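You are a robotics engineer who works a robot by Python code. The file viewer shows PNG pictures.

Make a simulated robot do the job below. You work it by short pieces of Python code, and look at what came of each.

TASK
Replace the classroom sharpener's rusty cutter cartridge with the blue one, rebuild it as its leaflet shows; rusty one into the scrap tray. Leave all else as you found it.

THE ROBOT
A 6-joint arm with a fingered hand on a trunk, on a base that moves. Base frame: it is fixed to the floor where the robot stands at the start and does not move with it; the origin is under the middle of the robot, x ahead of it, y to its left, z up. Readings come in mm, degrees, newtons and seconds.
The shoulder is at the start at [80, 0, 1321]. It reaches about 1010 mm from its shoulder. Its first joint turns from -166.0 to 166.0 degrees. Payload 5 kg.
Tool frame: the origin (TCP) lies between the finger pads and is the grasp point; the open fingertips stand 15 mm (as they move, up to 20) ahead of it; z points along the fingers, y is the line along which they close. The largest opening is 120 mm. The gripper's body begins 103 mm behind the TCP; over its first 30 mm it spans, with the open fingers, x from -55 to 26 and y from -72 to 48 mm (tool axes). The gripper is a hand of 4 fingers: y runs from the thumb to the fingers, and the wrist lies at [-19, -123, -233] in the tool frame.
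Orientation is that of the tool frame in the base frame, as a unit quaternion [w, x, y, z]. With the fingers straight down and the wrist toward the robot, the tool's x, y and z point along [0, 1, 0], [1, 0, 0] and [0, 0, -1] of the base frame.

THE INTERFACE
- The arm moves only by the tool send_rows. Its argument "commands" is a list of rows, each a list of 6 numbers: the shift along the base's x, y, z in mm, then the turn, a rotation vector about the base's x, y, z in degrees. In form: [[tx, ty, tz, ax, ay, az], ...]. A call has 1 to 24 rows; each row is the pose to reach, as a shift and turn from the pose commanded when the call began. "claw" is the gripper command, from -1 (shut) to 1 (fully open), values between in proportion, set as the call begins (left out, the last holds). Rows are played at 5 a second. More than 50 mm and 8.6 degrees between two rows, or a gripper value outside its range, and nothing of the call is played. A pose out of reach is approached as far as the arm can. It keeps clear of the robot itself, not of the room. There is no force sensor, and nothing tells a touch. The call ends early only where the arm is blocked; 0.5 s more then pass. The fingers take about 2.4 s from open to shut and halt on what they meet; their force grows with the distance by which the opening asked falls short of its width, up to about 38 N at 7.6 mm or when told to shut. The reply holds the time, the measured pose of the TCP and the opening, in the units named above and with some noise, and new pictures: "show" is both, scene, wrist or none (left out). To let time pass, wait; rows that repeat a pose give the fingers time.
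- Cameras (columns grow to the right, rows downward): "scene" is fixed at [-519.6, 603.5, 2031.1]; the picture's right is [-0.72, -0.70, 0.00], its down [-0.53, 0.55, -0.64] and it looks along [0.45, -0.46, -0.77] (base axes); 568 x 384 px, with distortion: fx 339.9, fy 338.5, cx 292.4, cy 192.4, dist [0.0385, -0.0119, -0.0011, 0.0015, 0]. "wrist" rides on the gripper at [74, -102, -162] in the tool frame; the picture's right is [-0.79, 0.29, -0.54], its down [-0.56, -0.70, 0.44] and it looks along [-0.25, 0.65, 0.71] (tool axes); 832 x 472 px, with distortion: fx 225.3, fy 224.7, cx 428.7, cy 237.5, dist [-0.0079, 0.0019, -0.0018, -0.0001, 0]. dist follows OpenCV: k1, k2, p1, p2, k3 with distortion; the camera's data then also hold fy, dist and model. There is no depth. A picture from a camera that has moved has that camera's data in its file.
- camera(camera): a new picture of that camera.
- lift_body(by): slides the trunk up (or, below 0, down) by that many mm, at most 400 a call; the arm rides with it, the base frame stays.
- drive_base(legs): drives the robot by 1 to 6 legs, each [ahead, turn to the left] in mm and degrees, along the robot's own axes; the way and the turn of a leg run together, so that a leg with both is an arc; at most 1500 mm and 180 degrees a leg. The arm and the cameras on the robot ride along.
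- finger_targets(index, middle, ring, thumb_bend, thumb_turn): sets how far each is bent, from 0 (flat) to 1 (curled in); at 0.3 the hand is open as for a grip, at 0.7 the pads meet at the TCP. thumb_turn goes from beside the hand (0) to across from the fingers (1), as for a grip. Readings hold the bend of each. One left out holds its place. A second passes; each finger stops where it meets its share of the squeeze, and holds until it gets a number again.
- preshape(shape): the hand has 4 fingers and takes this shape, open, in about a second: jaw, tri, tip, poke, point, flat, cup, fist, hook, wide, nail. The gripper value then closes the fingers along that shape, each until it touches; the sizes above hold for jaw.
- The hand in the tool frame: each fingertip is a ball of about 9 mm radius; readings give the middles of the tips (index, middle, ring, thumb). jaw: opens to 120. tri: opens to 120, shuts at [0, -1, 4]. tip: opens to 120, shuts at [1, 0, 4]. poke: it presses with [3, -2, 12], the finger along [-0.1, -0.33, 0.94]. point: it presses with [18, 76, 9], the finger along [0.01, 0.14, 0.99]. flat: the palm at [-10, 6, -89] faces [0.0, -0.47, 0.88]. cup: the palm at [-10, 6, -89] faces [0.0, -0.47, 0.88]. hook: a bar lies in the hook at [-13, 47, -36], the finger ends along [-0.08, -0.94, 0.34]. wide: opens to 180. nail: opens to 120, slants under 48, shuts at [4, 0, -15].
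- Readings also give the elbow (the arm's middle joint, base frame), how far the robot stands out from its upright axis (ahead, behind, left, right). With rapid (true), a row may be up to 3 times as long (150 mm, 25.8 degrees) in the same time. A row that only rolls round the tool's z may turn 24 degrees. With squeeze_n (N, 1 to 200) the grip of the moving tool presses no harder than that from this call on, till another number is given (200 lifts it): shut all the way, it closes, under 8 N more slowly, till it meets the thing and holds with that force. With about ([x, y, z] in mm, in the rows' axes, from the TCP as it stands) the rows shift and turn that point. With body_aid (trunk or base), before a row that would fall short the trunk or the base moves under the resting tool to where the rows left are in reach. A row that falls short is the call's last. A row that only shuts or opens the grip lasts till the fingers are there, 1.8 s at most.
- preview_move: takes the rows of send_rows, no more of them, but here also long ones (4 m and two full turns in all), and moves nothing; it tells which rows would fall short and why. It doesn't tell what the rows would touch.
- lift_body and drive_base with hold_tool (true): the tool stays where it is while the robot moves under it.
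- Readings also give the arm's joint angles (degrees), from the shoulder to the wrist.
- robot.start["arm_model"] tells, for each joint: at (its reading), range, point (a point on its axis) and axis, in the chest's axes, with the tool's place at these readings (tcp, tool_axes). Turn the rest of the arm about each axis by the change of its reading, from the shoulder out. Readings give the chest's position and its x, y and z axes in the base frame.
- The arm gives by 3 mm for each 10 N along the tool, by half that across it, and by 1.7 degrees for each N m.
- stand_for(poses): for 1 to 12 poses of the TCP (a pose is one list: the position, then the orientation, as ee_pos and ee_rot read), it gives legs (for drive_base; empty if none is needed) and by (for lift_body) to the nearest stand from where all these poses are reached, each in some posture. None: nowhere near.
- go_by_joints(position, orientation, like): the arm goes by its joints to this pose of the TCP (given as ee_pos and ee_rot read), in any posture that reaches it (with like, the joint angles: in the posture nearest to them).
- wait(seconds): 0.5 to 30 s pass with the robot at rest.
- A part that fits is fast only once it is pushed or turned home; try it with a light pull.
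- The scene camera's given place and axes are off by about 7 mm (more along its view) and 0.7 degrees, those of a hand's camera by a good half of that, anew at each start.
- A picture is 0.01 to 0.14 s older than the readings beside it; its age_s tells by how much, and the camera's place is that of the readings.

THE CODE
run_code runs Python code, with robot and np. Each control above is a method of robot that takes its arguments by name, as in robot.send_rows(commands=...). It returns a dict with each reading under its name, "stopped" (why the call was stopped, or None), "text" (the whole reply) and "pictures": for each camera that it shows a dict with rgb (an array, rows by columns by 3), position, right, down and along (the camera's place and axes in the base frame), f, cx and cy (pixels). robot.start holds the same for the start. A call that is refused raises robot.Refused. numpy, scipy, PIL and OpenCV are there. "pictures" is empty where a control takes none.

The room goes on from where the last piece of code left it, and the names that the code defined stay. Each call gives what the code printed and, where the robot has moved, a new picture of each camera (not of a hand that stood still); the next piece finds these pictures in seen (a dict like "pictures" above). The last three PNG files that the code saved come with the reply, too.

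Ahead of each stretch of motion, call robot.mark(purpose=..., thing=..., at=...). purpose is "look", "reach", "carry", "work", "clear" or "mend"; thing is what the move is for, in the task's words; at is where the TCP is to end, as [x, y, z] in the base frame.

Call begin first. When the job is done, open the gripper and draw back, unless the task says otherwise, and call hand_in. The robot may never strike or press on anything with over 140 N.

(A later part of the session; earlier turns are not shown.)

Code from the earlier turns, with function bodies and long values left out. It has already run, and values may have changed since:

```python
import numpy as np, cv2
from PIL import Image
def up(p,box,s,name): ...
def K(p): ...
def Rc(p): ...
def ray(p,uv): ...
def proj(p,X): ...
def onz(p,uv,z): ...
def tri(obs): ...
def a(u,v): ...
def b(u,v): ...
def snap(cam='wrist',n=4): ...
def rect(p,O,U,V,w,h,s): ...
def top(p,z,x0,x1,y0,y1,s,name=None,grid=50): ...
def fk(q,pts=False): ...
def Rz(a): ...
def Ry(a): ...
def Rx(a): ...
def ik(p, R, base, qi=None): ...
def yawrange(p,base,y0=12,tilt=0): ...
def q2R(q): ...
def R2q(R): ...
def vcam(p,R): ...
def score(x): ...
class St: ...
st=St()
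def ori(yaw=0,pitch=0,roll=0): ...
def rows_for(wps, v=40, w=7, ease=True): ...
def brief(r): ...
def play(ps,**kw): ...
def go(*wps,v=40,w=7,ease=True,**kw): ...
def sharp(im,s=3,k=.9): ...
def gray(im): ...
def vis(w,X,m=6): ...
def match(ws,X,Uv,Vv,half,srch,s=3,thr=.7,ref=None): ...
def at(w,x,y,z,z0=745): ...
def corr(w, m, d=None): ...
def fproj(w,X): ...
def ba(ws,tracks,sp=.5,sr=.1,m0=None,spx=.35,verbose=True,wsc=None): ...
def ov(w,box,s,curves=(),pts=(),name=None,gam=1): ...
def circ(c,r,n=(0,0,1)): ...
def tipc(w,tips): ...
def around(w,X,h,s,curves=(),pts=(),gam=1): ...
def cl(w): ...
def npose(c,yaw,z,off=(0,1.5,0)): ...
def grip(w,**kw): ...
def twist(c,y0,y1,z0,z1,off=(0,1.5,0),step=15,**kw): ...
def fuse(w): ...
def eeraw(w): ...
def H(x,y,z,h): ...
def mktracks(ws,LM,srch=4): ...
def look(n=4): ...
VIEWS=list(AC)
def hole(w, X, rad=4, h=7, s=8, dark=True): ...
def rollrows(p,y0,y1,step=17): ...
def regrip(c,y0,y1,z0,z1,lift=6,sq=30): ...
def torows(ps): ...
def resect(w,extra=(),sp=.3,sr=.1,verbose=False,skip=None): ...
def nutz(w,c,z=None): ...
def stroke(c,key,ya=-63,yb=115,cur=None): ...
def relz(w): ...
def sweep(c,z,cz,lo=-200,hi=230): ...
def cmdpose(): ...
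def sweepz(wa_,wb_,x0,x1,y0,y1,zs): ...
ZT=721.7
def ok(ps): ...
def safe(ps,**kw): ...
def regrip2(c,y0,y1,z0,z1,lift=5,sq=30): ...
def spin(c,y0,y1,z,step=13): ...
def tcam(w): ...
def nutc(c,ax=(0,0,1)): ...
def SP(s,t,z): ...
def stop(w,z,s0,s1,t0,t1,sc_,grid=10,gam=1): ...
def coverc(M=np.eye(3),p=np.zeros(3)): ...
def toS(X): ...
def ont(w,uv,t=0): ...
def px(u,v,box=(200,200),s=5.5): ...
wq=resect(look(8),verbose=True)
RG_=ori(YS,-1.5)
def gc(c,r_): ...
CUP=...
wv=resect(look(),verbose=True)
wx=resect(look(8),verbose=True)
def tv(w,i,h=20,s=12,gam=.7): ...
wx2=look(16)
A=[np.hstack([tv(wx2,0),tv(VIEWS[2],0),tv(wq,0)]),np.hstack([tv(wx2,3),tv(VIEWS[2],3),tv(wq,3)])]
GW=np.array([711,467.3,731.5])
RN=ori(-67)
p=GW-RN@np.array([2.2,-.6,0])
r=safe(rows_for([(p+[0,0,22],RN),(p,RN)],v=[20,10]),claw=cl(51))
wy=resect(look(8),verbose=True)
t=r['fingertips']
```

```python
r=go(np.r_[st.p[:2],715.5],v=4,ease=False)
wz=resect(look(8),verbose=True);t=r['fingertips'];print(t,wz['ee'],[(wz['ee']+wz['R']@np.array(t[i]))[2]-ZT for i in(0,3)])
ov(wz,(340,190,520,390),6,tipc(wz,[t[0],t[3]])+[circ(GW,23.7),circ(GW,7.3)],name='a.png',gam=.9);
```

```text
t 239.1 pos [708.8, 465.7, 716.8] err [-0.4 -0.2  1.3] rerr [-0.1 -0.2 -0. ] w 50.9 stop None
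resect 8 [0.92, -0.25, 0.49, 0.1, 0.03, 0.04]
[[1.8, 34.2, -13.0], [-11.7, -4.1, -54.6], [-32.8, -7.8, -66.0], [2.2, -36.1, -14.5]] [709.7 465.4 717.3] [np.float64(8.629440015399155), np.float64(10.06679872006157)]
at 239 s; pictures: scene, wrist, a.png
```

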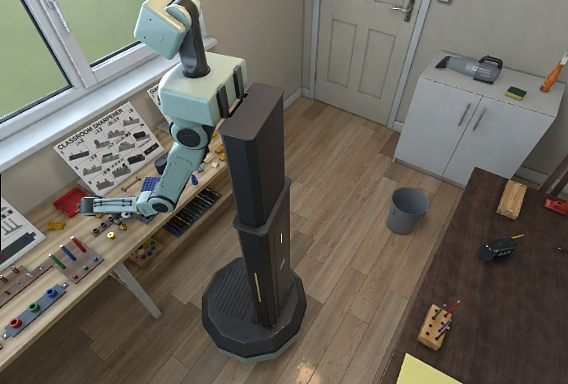

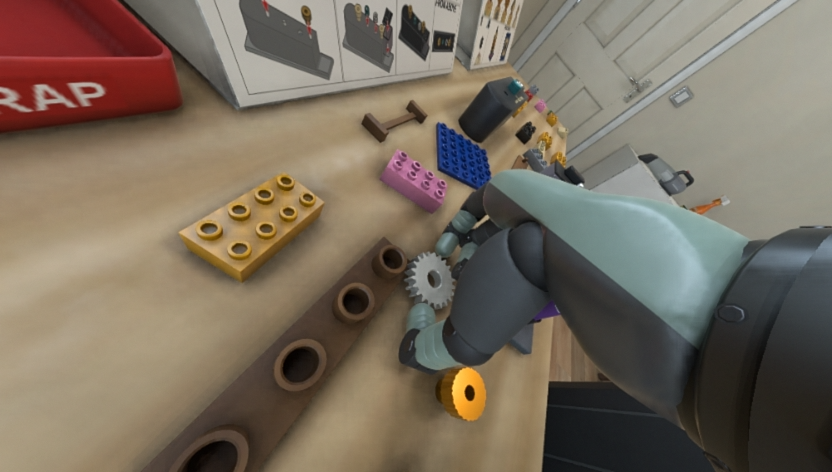

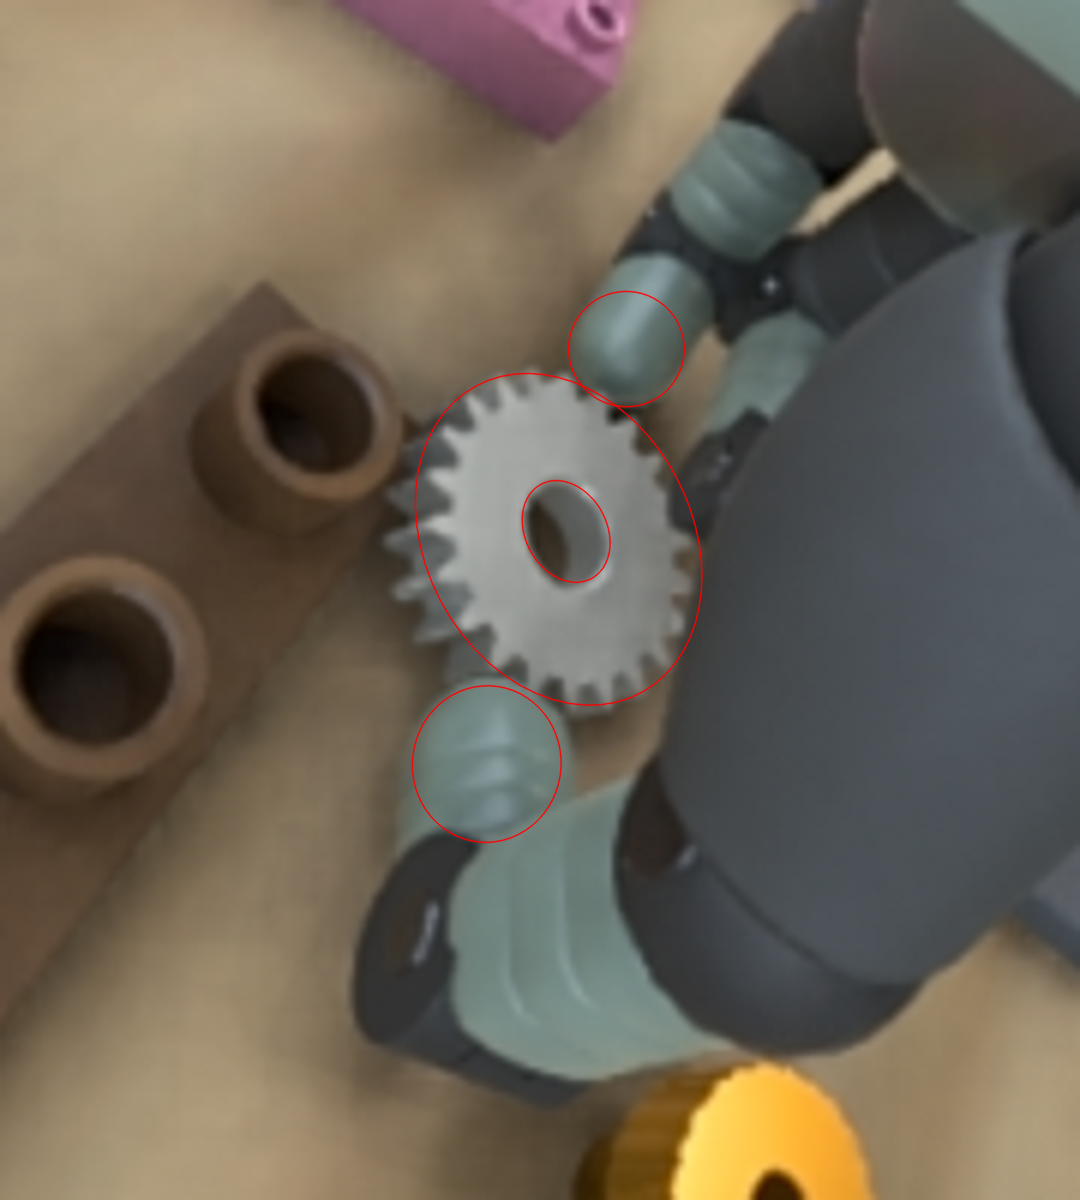

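```python
q=(np.r_[st.p[:2],713.5],st.R)
r=play([q]*3,claw=-1,squeeze_n=5)
r=play([q])
w=resect(look(8),verbose=True);t=r['fingertips'];print(t,w['ee'],[(w['ee']+w['R']@np.array(t[i]))[2]-ZT for i in(0,3)]);wa1=w
ov(w,(340,190,520,390),6,tipc(w,[t[0],t[3]])+[circ(GW,23.7),circ(GW,7.3)],name='a.png',gam=.9);
```

```text
t 240.1 pos [710.3, 466.1, 713.5] err [1.1 0.2 0. ] rerr [ 0.1 -0.1  0.1] w 41.7 stop None
t 240.6 pos [710.1, 466.0, 713.5] err [0.9 0.1 0. ] rerr [ 0.  -0.1  0.1] w 41.6 stop None
resect 8 [0.04, -0.09, 0.53, 0.09, -0.02, -0.0]
[[3.4, 30.2, -15.1], [-11.9, -3.4, -65.9], [-32.3, -6.2, -74.0], [2.1, -30.8, -16.2]] [710.1 465.9 714. ] [np.float64(7.415428016531905), np.float64(8.563890919949927)]
at 241 s; pictures: scene, wrist, a.png
```

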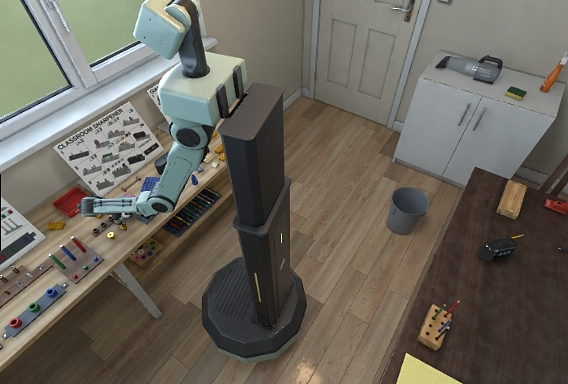

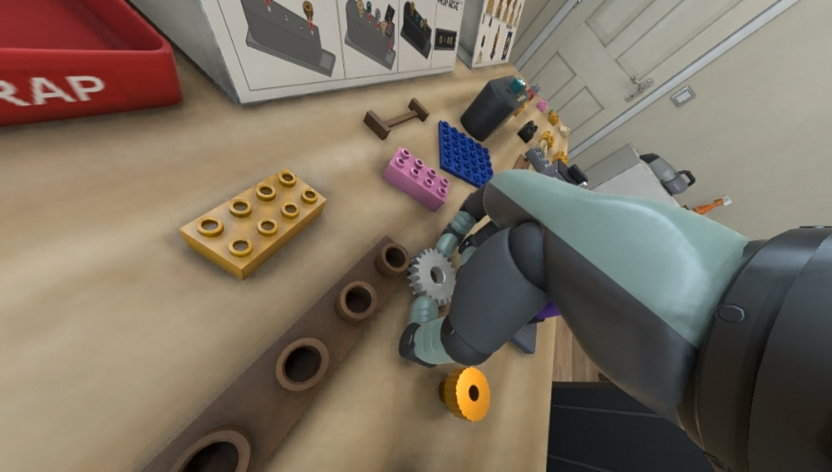

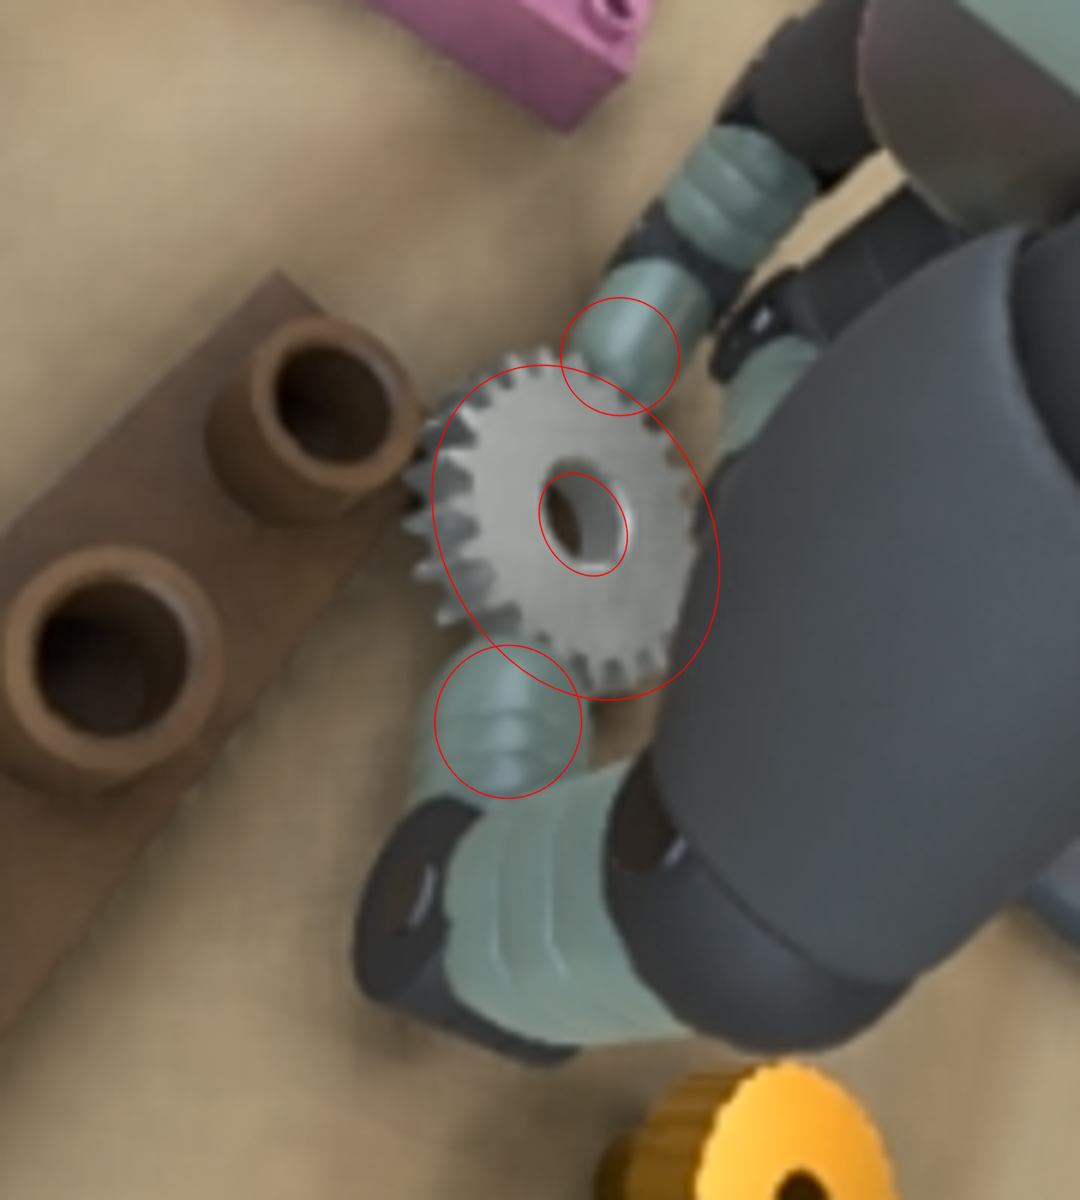

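```python
r=go(st.p+[0,0,36],v=8,ease=False)
w=resect(look(8),verbose=True);t=r['fingertips'];print(t,w['ee']);wa2=w
g0=np.array([2.0,0.3,-18.5])
A=[ov(tcam(x),(385,225,485,335),7,[circ(g0,23.7),circ(g0,7.3)],gam=.9) for x in(wa1,wa2)]
Image.fromarray(np.hstack(A)).save('a.png')
```

```text
t 242.1 pos [708.6, 467.2, 749.4] err [-0.6  1.3 -0.1] rerr [0.1 0.  0.1] w 41.4 stop None
resect 20 [0.85, -1.13, 0.14, 0.02, 0.15, -0.04]
[[3.4, 30.2, -15.1], [-10.8, -4.0, -67.2], [-32.4, -7.0, -74.7], [2.1, -30.8, -16.2]] [709.4 466.1 749.5]
at 242 s; pictures: scene, wrist, a.png
```

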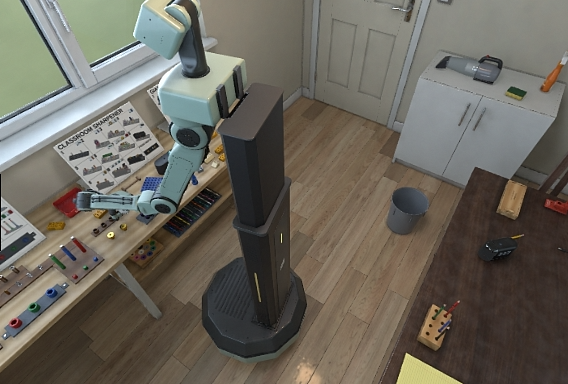

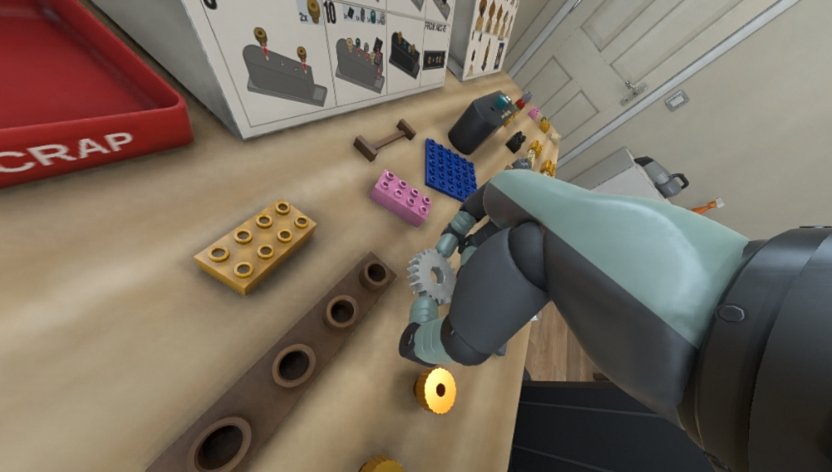

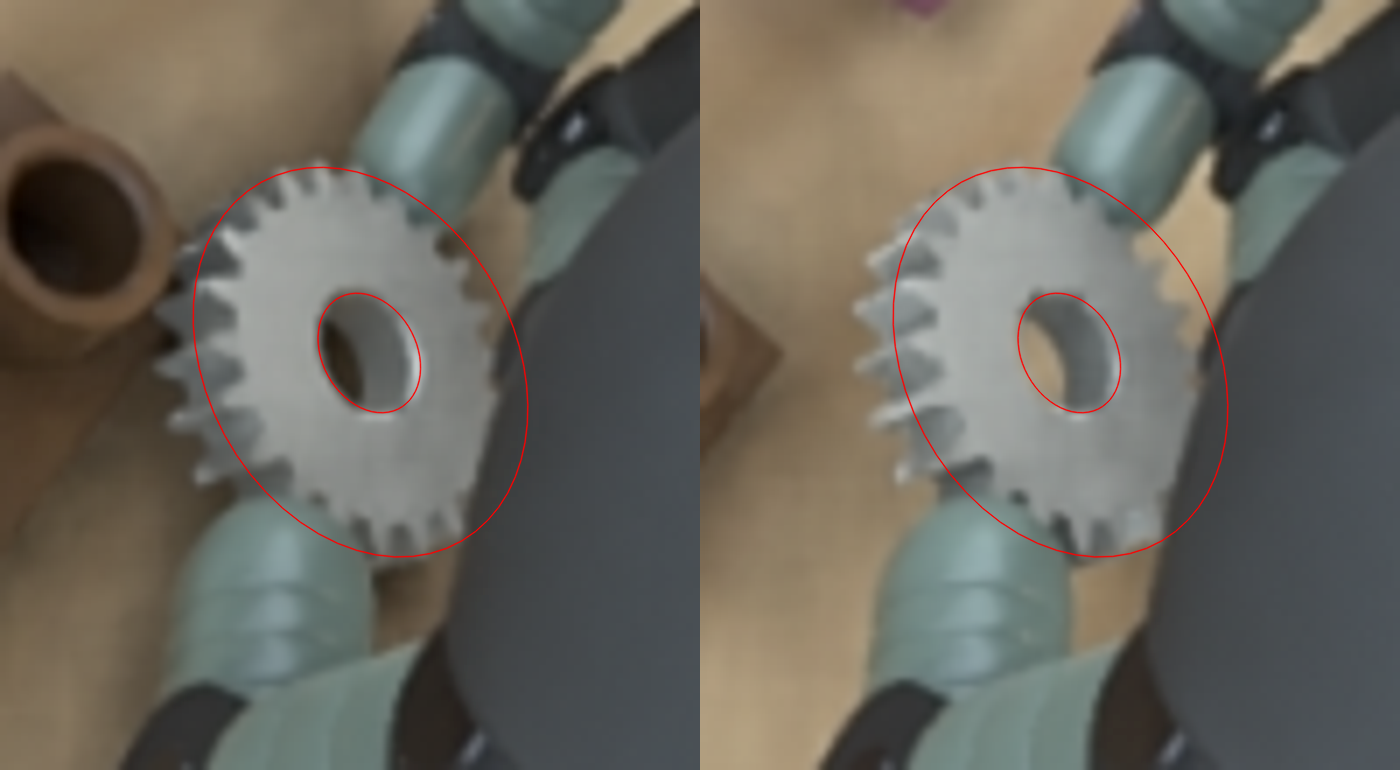

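```python
robot.mark(purpose='mend',thing='white gear',at=[743,492,731])
RN=ori(-25);gb=np.array([2.9,0.3,-10.5])
p=CUP[0]-RN@gb
r=safe(rows_for([(p+[0,0,16],RN),(p+[0,0,5],RN)],v=[14,6],w=7))
w=resect(look(),verbose=True);print(w['ee']+w['R']@gb-CUP[0],r['gripper_width'])
ov(w,(340,200,500,370),6,[circ(CUP[0],11),circ(CUP[1],11),circ(w['ee']+w['R']@g0,7.3)],gam=.8,name='a.png');
```

```text
t 244.2 pos [742.5, 490.9, 734.4] err [ 0.1 -0.1 -0.4] rerr [-0.2 -0.3 -0.3] w 41.4 stop None
resect 42 [0.52, -0.01, 0.49, 0.01, -0.05, 0.07]
[ 0.6 -0.1  5.1] 41.4
at 244 s; pictures: scene, wrist, a.png
```

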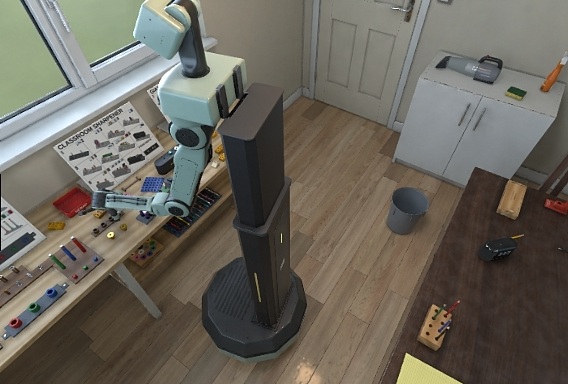

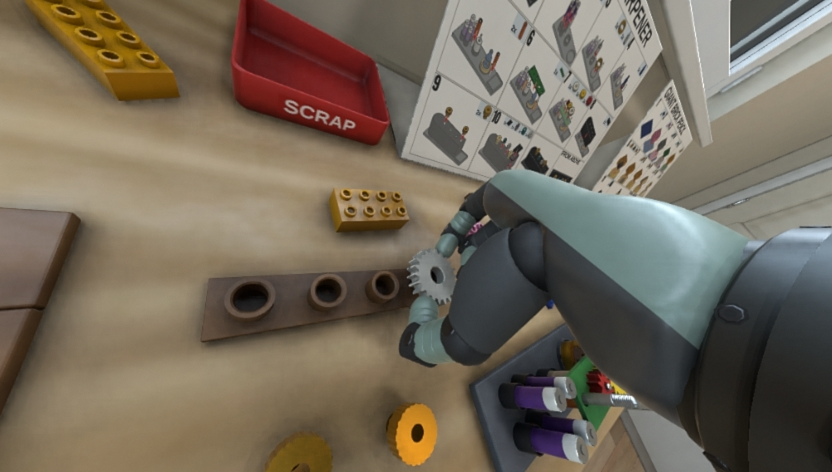

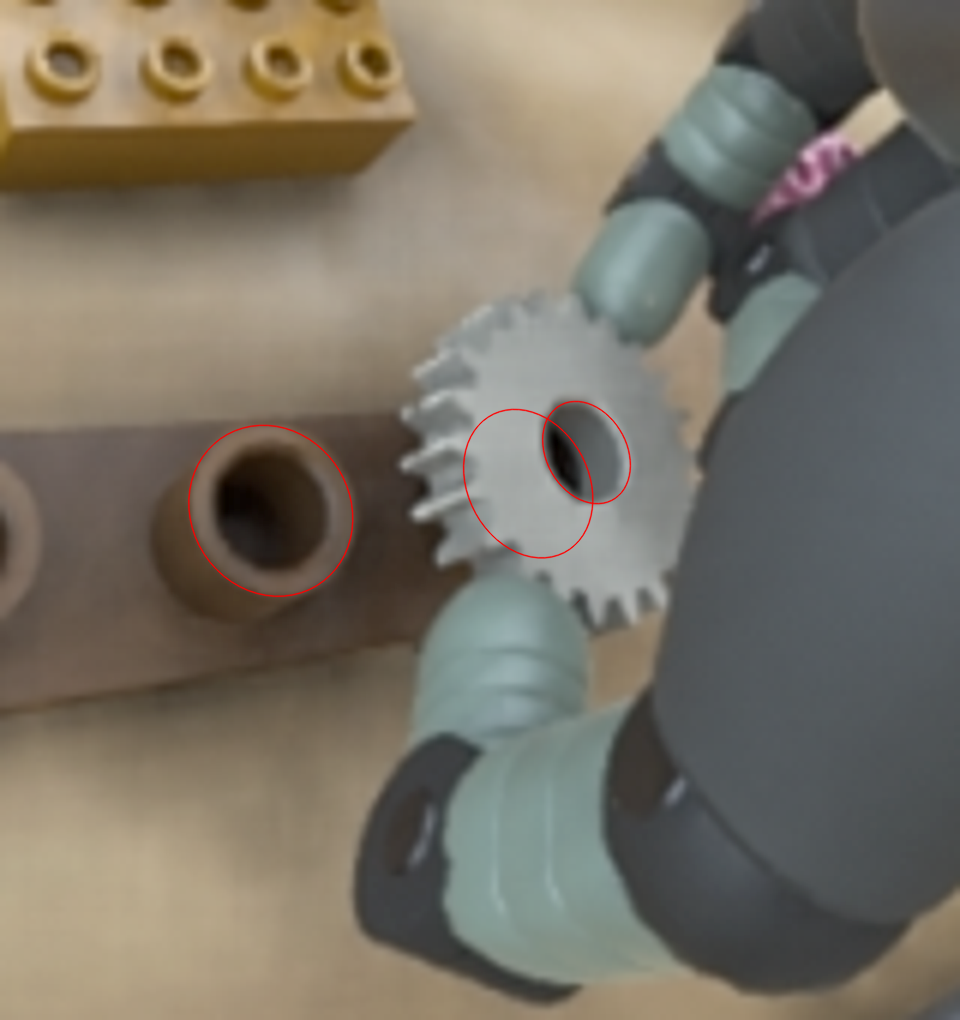

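```python
r=go(st.p+[-.4,0,-5.6],v=2,ease=False)
w=resect(look(),verbose=True);wa3=w
robot.mark(purpose='clear',thing='white gear',at=[742,491,790])
r=play([(st.p,st.R)]*2,claw=cl(60));print(r['fingertips'])
w=resect(look(),verbose=True);wa4=w
A=[ov(x,(360,200,500,370),5,[circ(CUP[0]+[0,0,8],7.3),circ(CUP[0]+[0,0,8],23.7)],gam=.8) for x in(wa3,wa4)]
Image.fromarray(np.hstack(A)).save('a.png')
```

```text
t 245.0 pos [741.7, 490.9, 730.6] err [-0.3 -0.1  1.4] rerr [-0.2 -0.4 -0.3] w 41.4 stop None
resect 40 [0.9, -0.21, 0.19, -0.02, -0.0, 0.05]
t 246.6 pos [741.9, 490.8, 729.2] err [-0.1 -0.2  0. ] rerr [-0.1 -0.2 -0.3] w 60.4 stop None
[[-0.5, 39.1, -5.5], [-10.8, -5.1, -55.6], [-33.0, -8.0, -65.5], [0.0, -39.4, -6.2]]
resect 38 [0.47, -0.21, 0.02, -0.06, -0.08, 0.04]
at 247 s; pictures: scene, wrist, a.png
```

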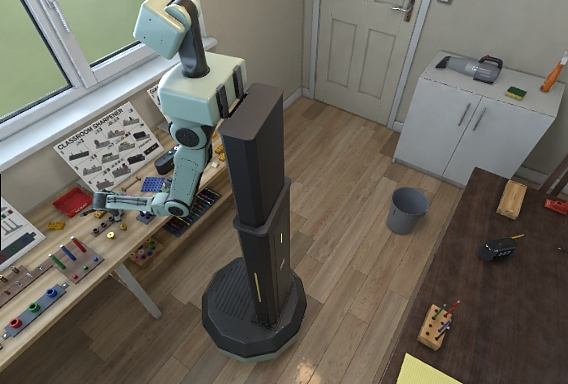

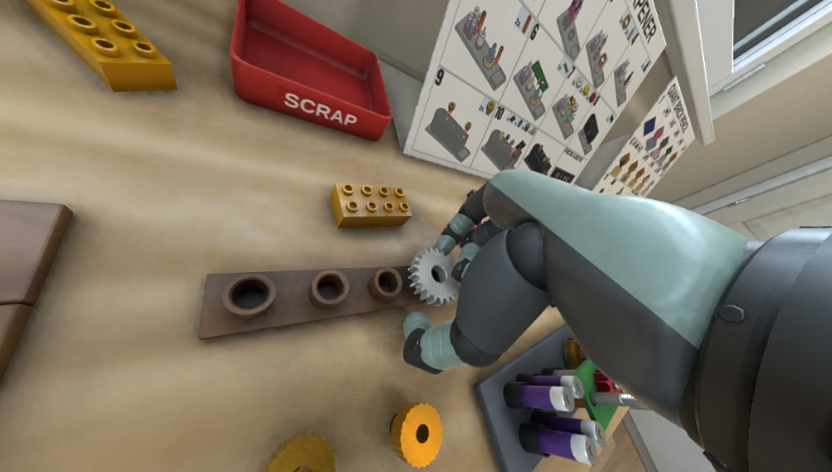

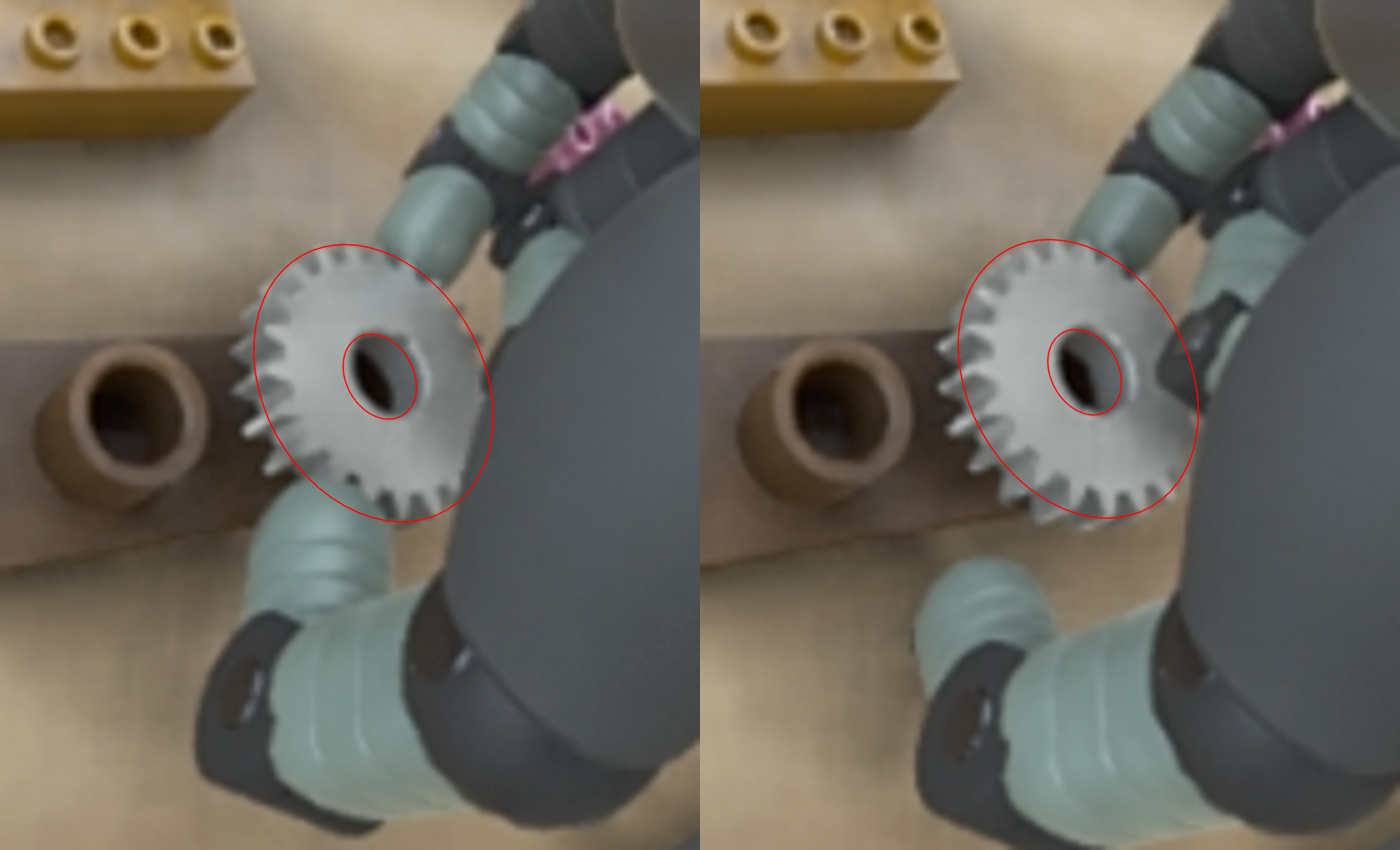

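```python
r=go((st.p+[0,0,30],None),(np.array([730,470,820.]),ori(-10)),v=[14,30])
wb1=resect(look(8),verbose=True)
robot.mark(purpose='reach',thing='green plate',at=SP(64,0,778).round().tolist())
r=robot.preshape(shape='tri');st.r=r
r=go((SP(130,45,850),ori(5)),(SP(64,0,842),RG_),v=[35,30],claw=cl(54))
wb2=resect(look(8),verbose=True)
Image.fromarray(np.vstack([stop(w,779,-20,175,-35,35,7,gam=.8) for w in(wb1,wb2)])).save('b.png')
A=[top(w,749.3,715,775,465,525,8,grid=10) for w in(wa4,wb1,wb2)]
Image.fromarray(np.hstack(A)).save('a.png')
```

```text
t 248.2 pos [730.1, 469.7, 819.4] err [ 0.1 -0.3 -0.6] rerr [ 0.2 -0.   0.2] w 60.4 stop None
resect 33 [0.39, -0.22, 0.44, -0.16, -0.21, -0.11]
t 251.0 pos [661.1, 324.5, 841.1] err [-0.7  0.6 -0.9] rerr [ 0.1 -0.2 -0.1] w 55.7 stop None
resect 40 [-0.22, -0.54, 0.2, 0.08, -0.1, -0.01]
at 251 s; pictures: scene, wrist, b.png, a.png
```

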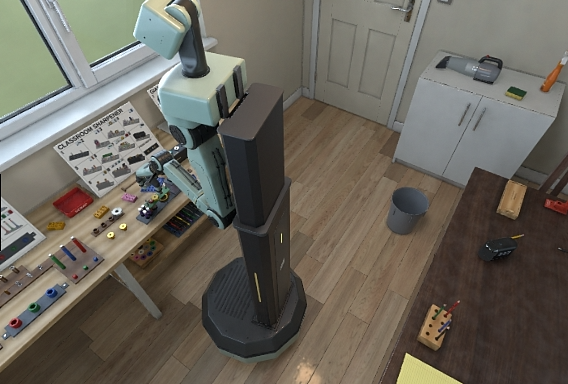

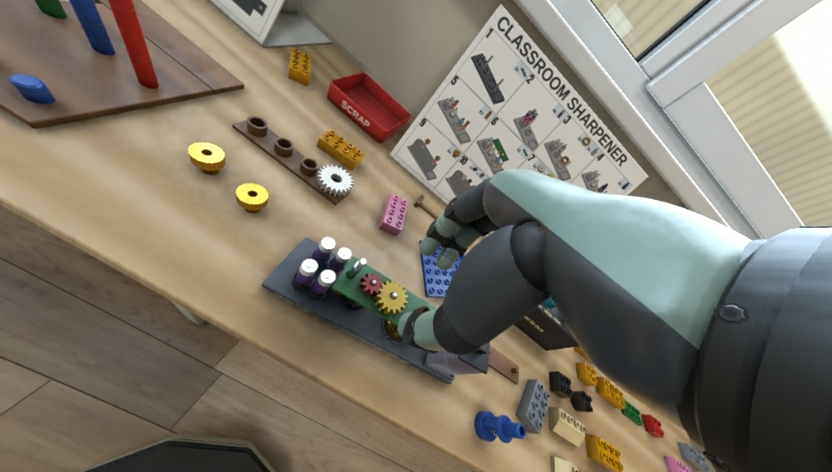

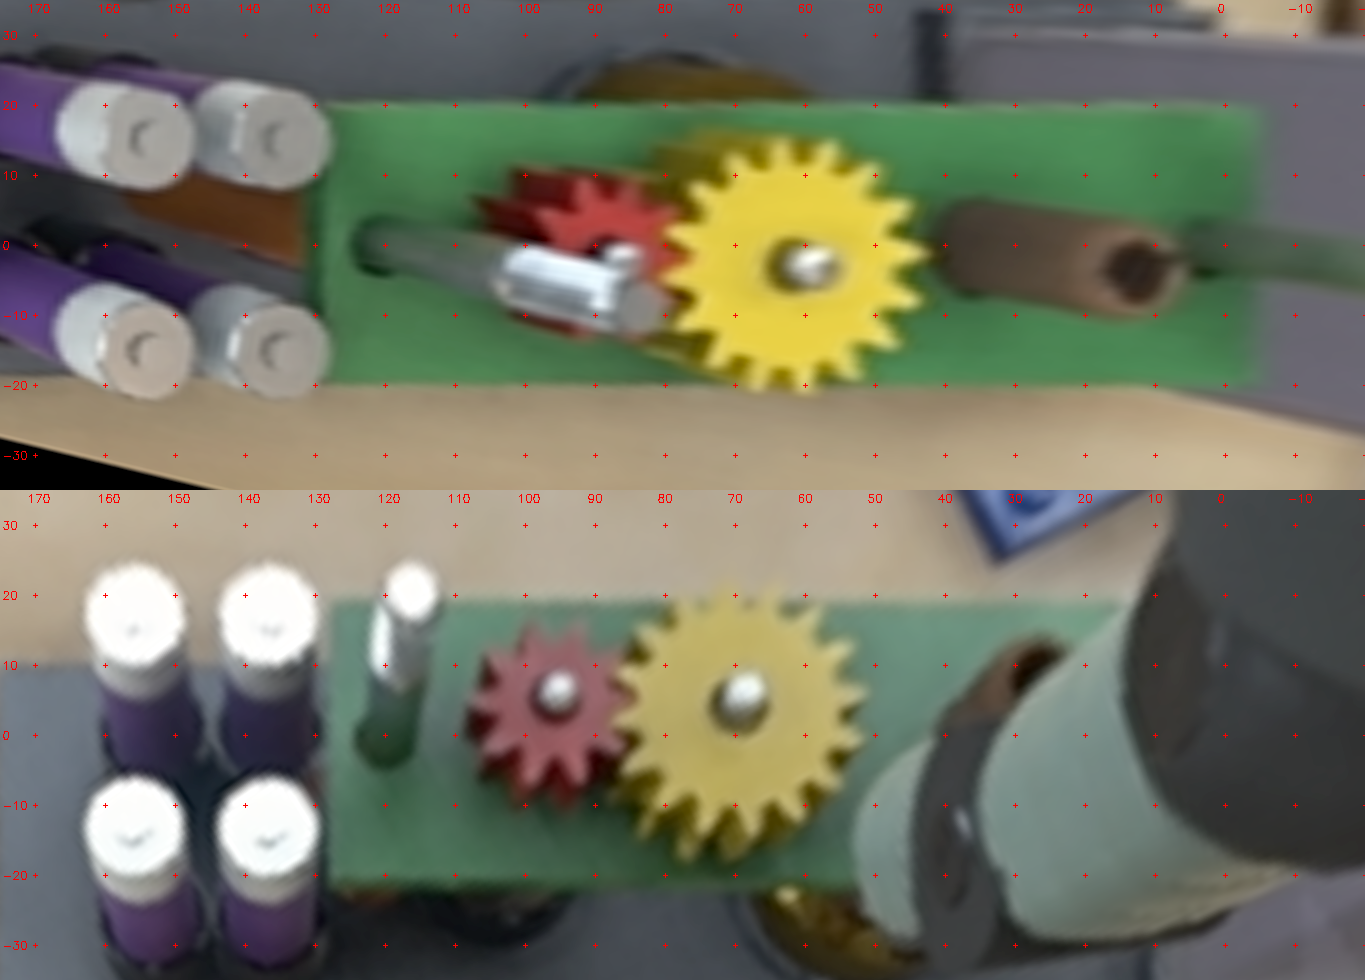

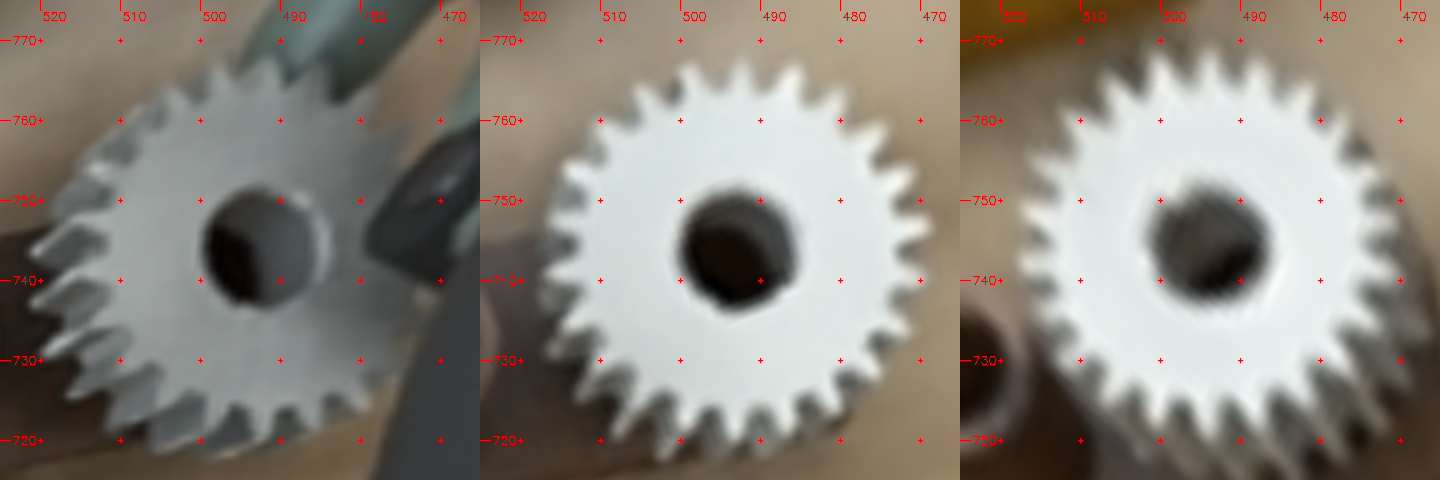

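```python
r=go((SP(64,0,795),RG_),(SP(64,0,778.5),RG_),v=[18,7])
wc1=resect(look(),verbose=True);print(toS(wc1['ee']),r['fingertips'])
def platec(ds=1.2,dz=0,M=None):
    o=[(-8,-20),(126.5,-20),(126.5,20),(-8,20),(-8,-20)]
    return [np.array([SP(s_+ds,t_,777.5+dz) for s_,t_ in o]),circ(SP(70.3+ds,0,787.5+dz),3.7),circ(SP(96.5,0,787.5+dz),3)]
ov(wc1,(330,200,490,360),7,platec()+tipc(wc1,[r['fingertips'][i] for i in(0,1,3)]),gam=.8,name='a.png');
```

```text
t 252.6 pos [661.5, 324.1, 778.2] err [-0.3  0.2 -0.3] rerr [-0.  -0.1 -0.1] w 54.4 stop None
resect 47 [0.6, -0.43, 0.07, 0.04, -0.06, -0.04]
[ 63.7   0.2 778.3] [[11.1, 36.3, 4.5], [-10.6, 36.0, 5.3], [-32.9, -7.9, -65.4], [0.1, -37.1, 2.8]]
at 253 s; pictures: scene, wrist, a.png
```

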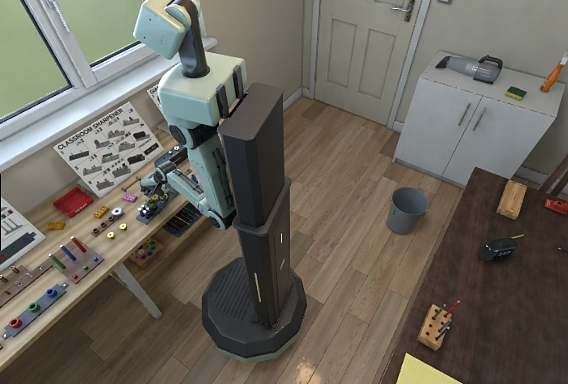

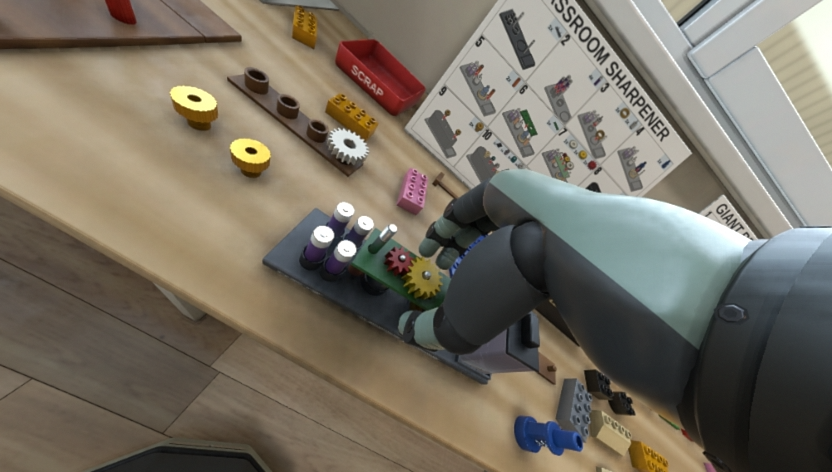

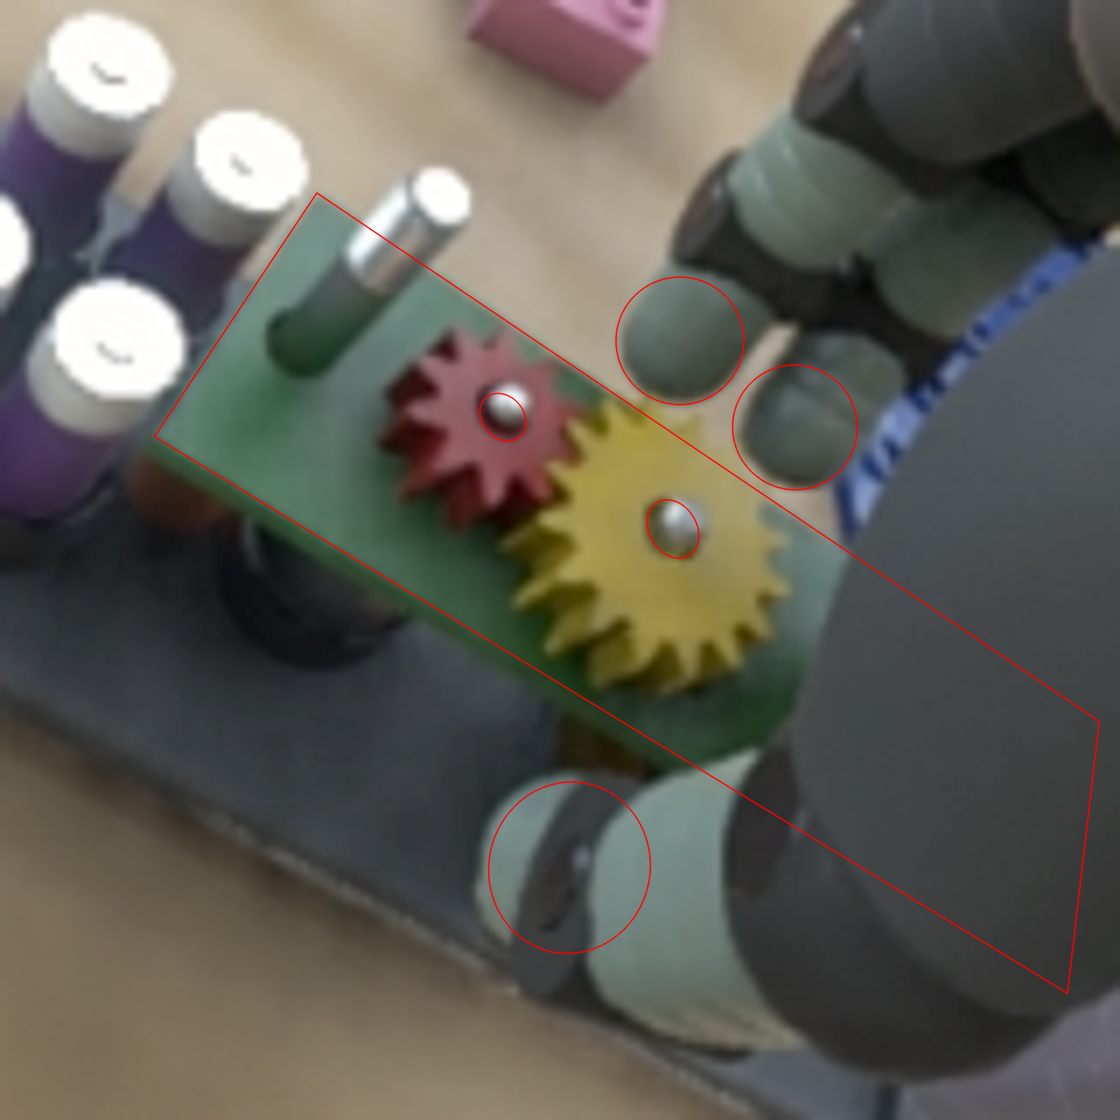

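```python
robot.mark(purpose='carry',thing='green plate',at=[724,588,746])
r=play([(st.p,st.R)]*3,claw=cl(34),squeeze_n=6)
r=play([(st.p,st.R)])
wc2=resect(look(),verbose=True);print(toS(wc2['ee']),r['fingertips'])
r=go(st.p+[0,0,6],v=2,ease=False)
wc3=resect(look(),verbose=True);print(toS(wc3['ee']),r['fingertips'])
A=[ov(w,(330,200,470,350),5.5,platec(dz=dz),gam=.8) for w,dz in((wc2,0),(wc3,6))]
Image.fromarray(np.hstack(A)).save('a.png')
```

```text
t 254.5 pos [661.8, 324.1, 778.4] err [ 0.   0.2 -0.1] rerr [ 0.3 -0.1 -0.2] w 36.6 stop None
t 254.8 pos [661.8, 324.1, 778.4] err [ 0.   0.2 -0.1] rerr [ 0.3 -0.1 -0.2] w 36.6 stop None
resect 47 [0.67, -0.34, 0.0, -0.25, -0.14, 0.01]
[ 63.7   0.6 778.4] [[11.8, 25.9, 4.9], [-10.7, 25.5, 4.6], [-32.7, -5.8, -77.5], [-0.4, -29.8, 3.2]]
t 255.7 pos [662.0, 325.0, 783.3] err [ 0.2  1.1 -1.2] rerr [ 0.3 -0.1 -0.2] w 36.3 stop None
resect 46 [0.24, -0.92, 0.0, -0.23, -0.17, -0.05]
[ 64.1   0.5 783.3] [[11.8, 25.9, 4.9], [-10.8, 25.8, 5.1], [-32.9, -5.1, -77.3], [-0.4, -29.8, 3.2]]
at 256 s; pictures: scene, wrist, a.png
```

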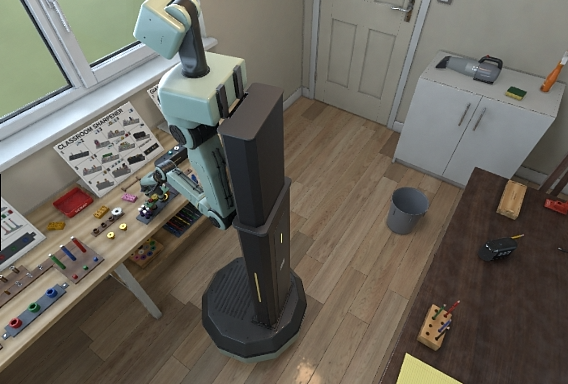

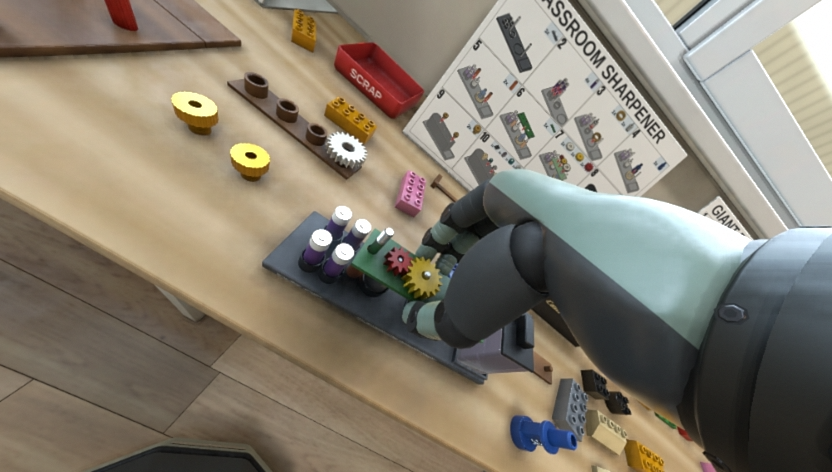

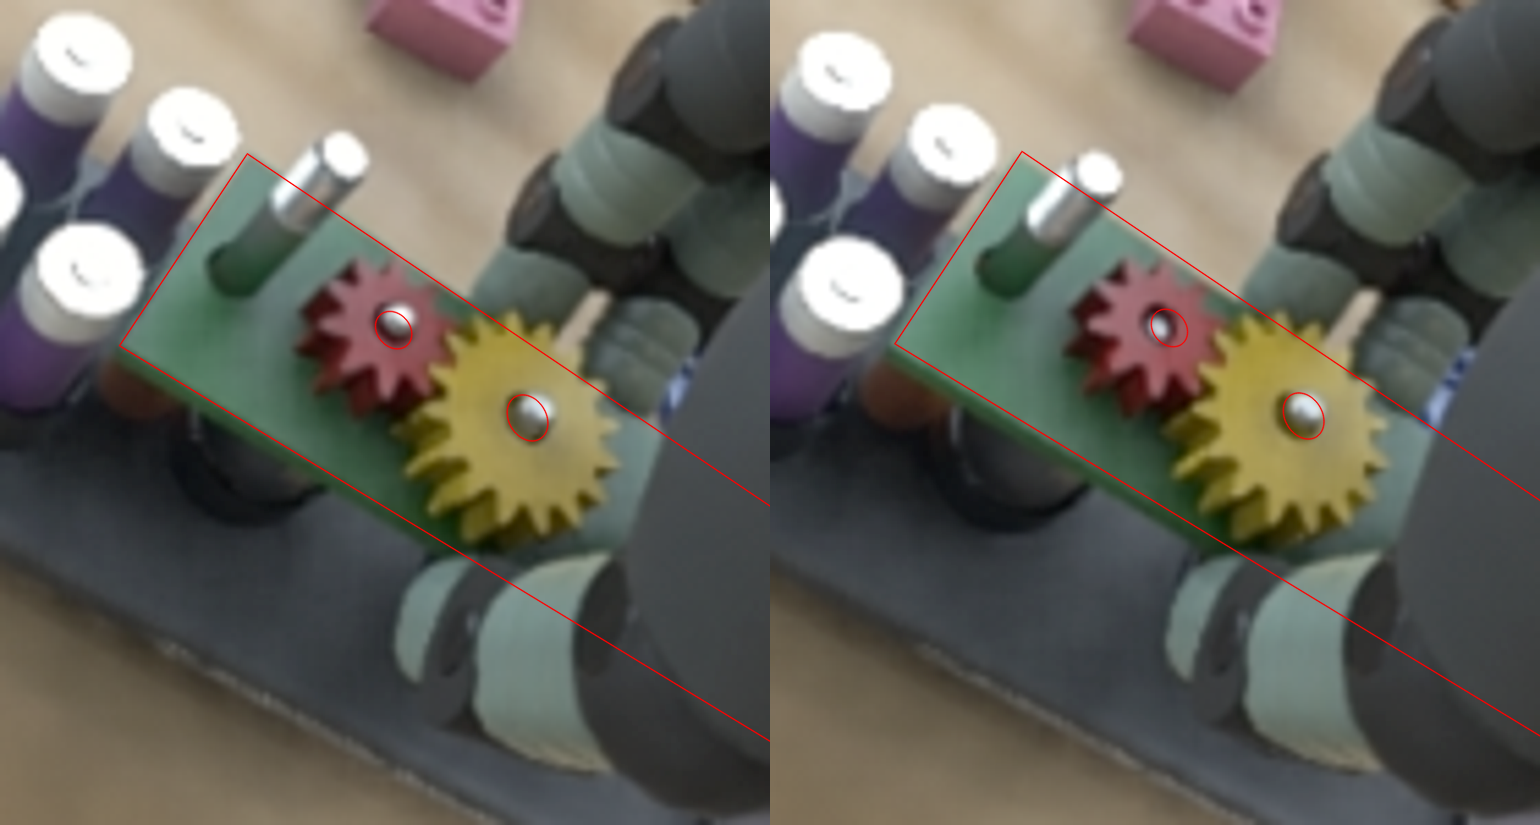

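```python
r=go(st.p+[0,0,14],st.p+[0,0,52],v=[4,8])
wc4=resect(look(8),verbose=True);print(toS(wc4['ee']),r['fingertips'])
def inh(w0_,curves):
    return [(c-w0_['ee'])@w0_['R'] for c in curves]
PLC=inh(wc2,platec())
A=[ov(tcam(w),(330,200,470,350),5.5,PLC,gam=.8) for w in(wc3,wc4)]
Image.fromarray(np.hstack(A)).save('a.png')
```

```text
t 258.0 pos [660.7, 324.2, 836.1] err [-1.1  0.3 -0.4] rerr [ 0. -0. -0.] w 36.0 stop None
resect 40 [0.53, -0.28, 0.25, -0.0, -0.23, -0.1]
[ 64.2  -0.5 836.4] [[11.8, 25.9, 4.9], [-10.9, 25.9, 3.7], [-32.9, -5.1, -77.3], [1.3, -29.8, 2.8]]
at 258 s; pictures: scene, wrist, a.png
```

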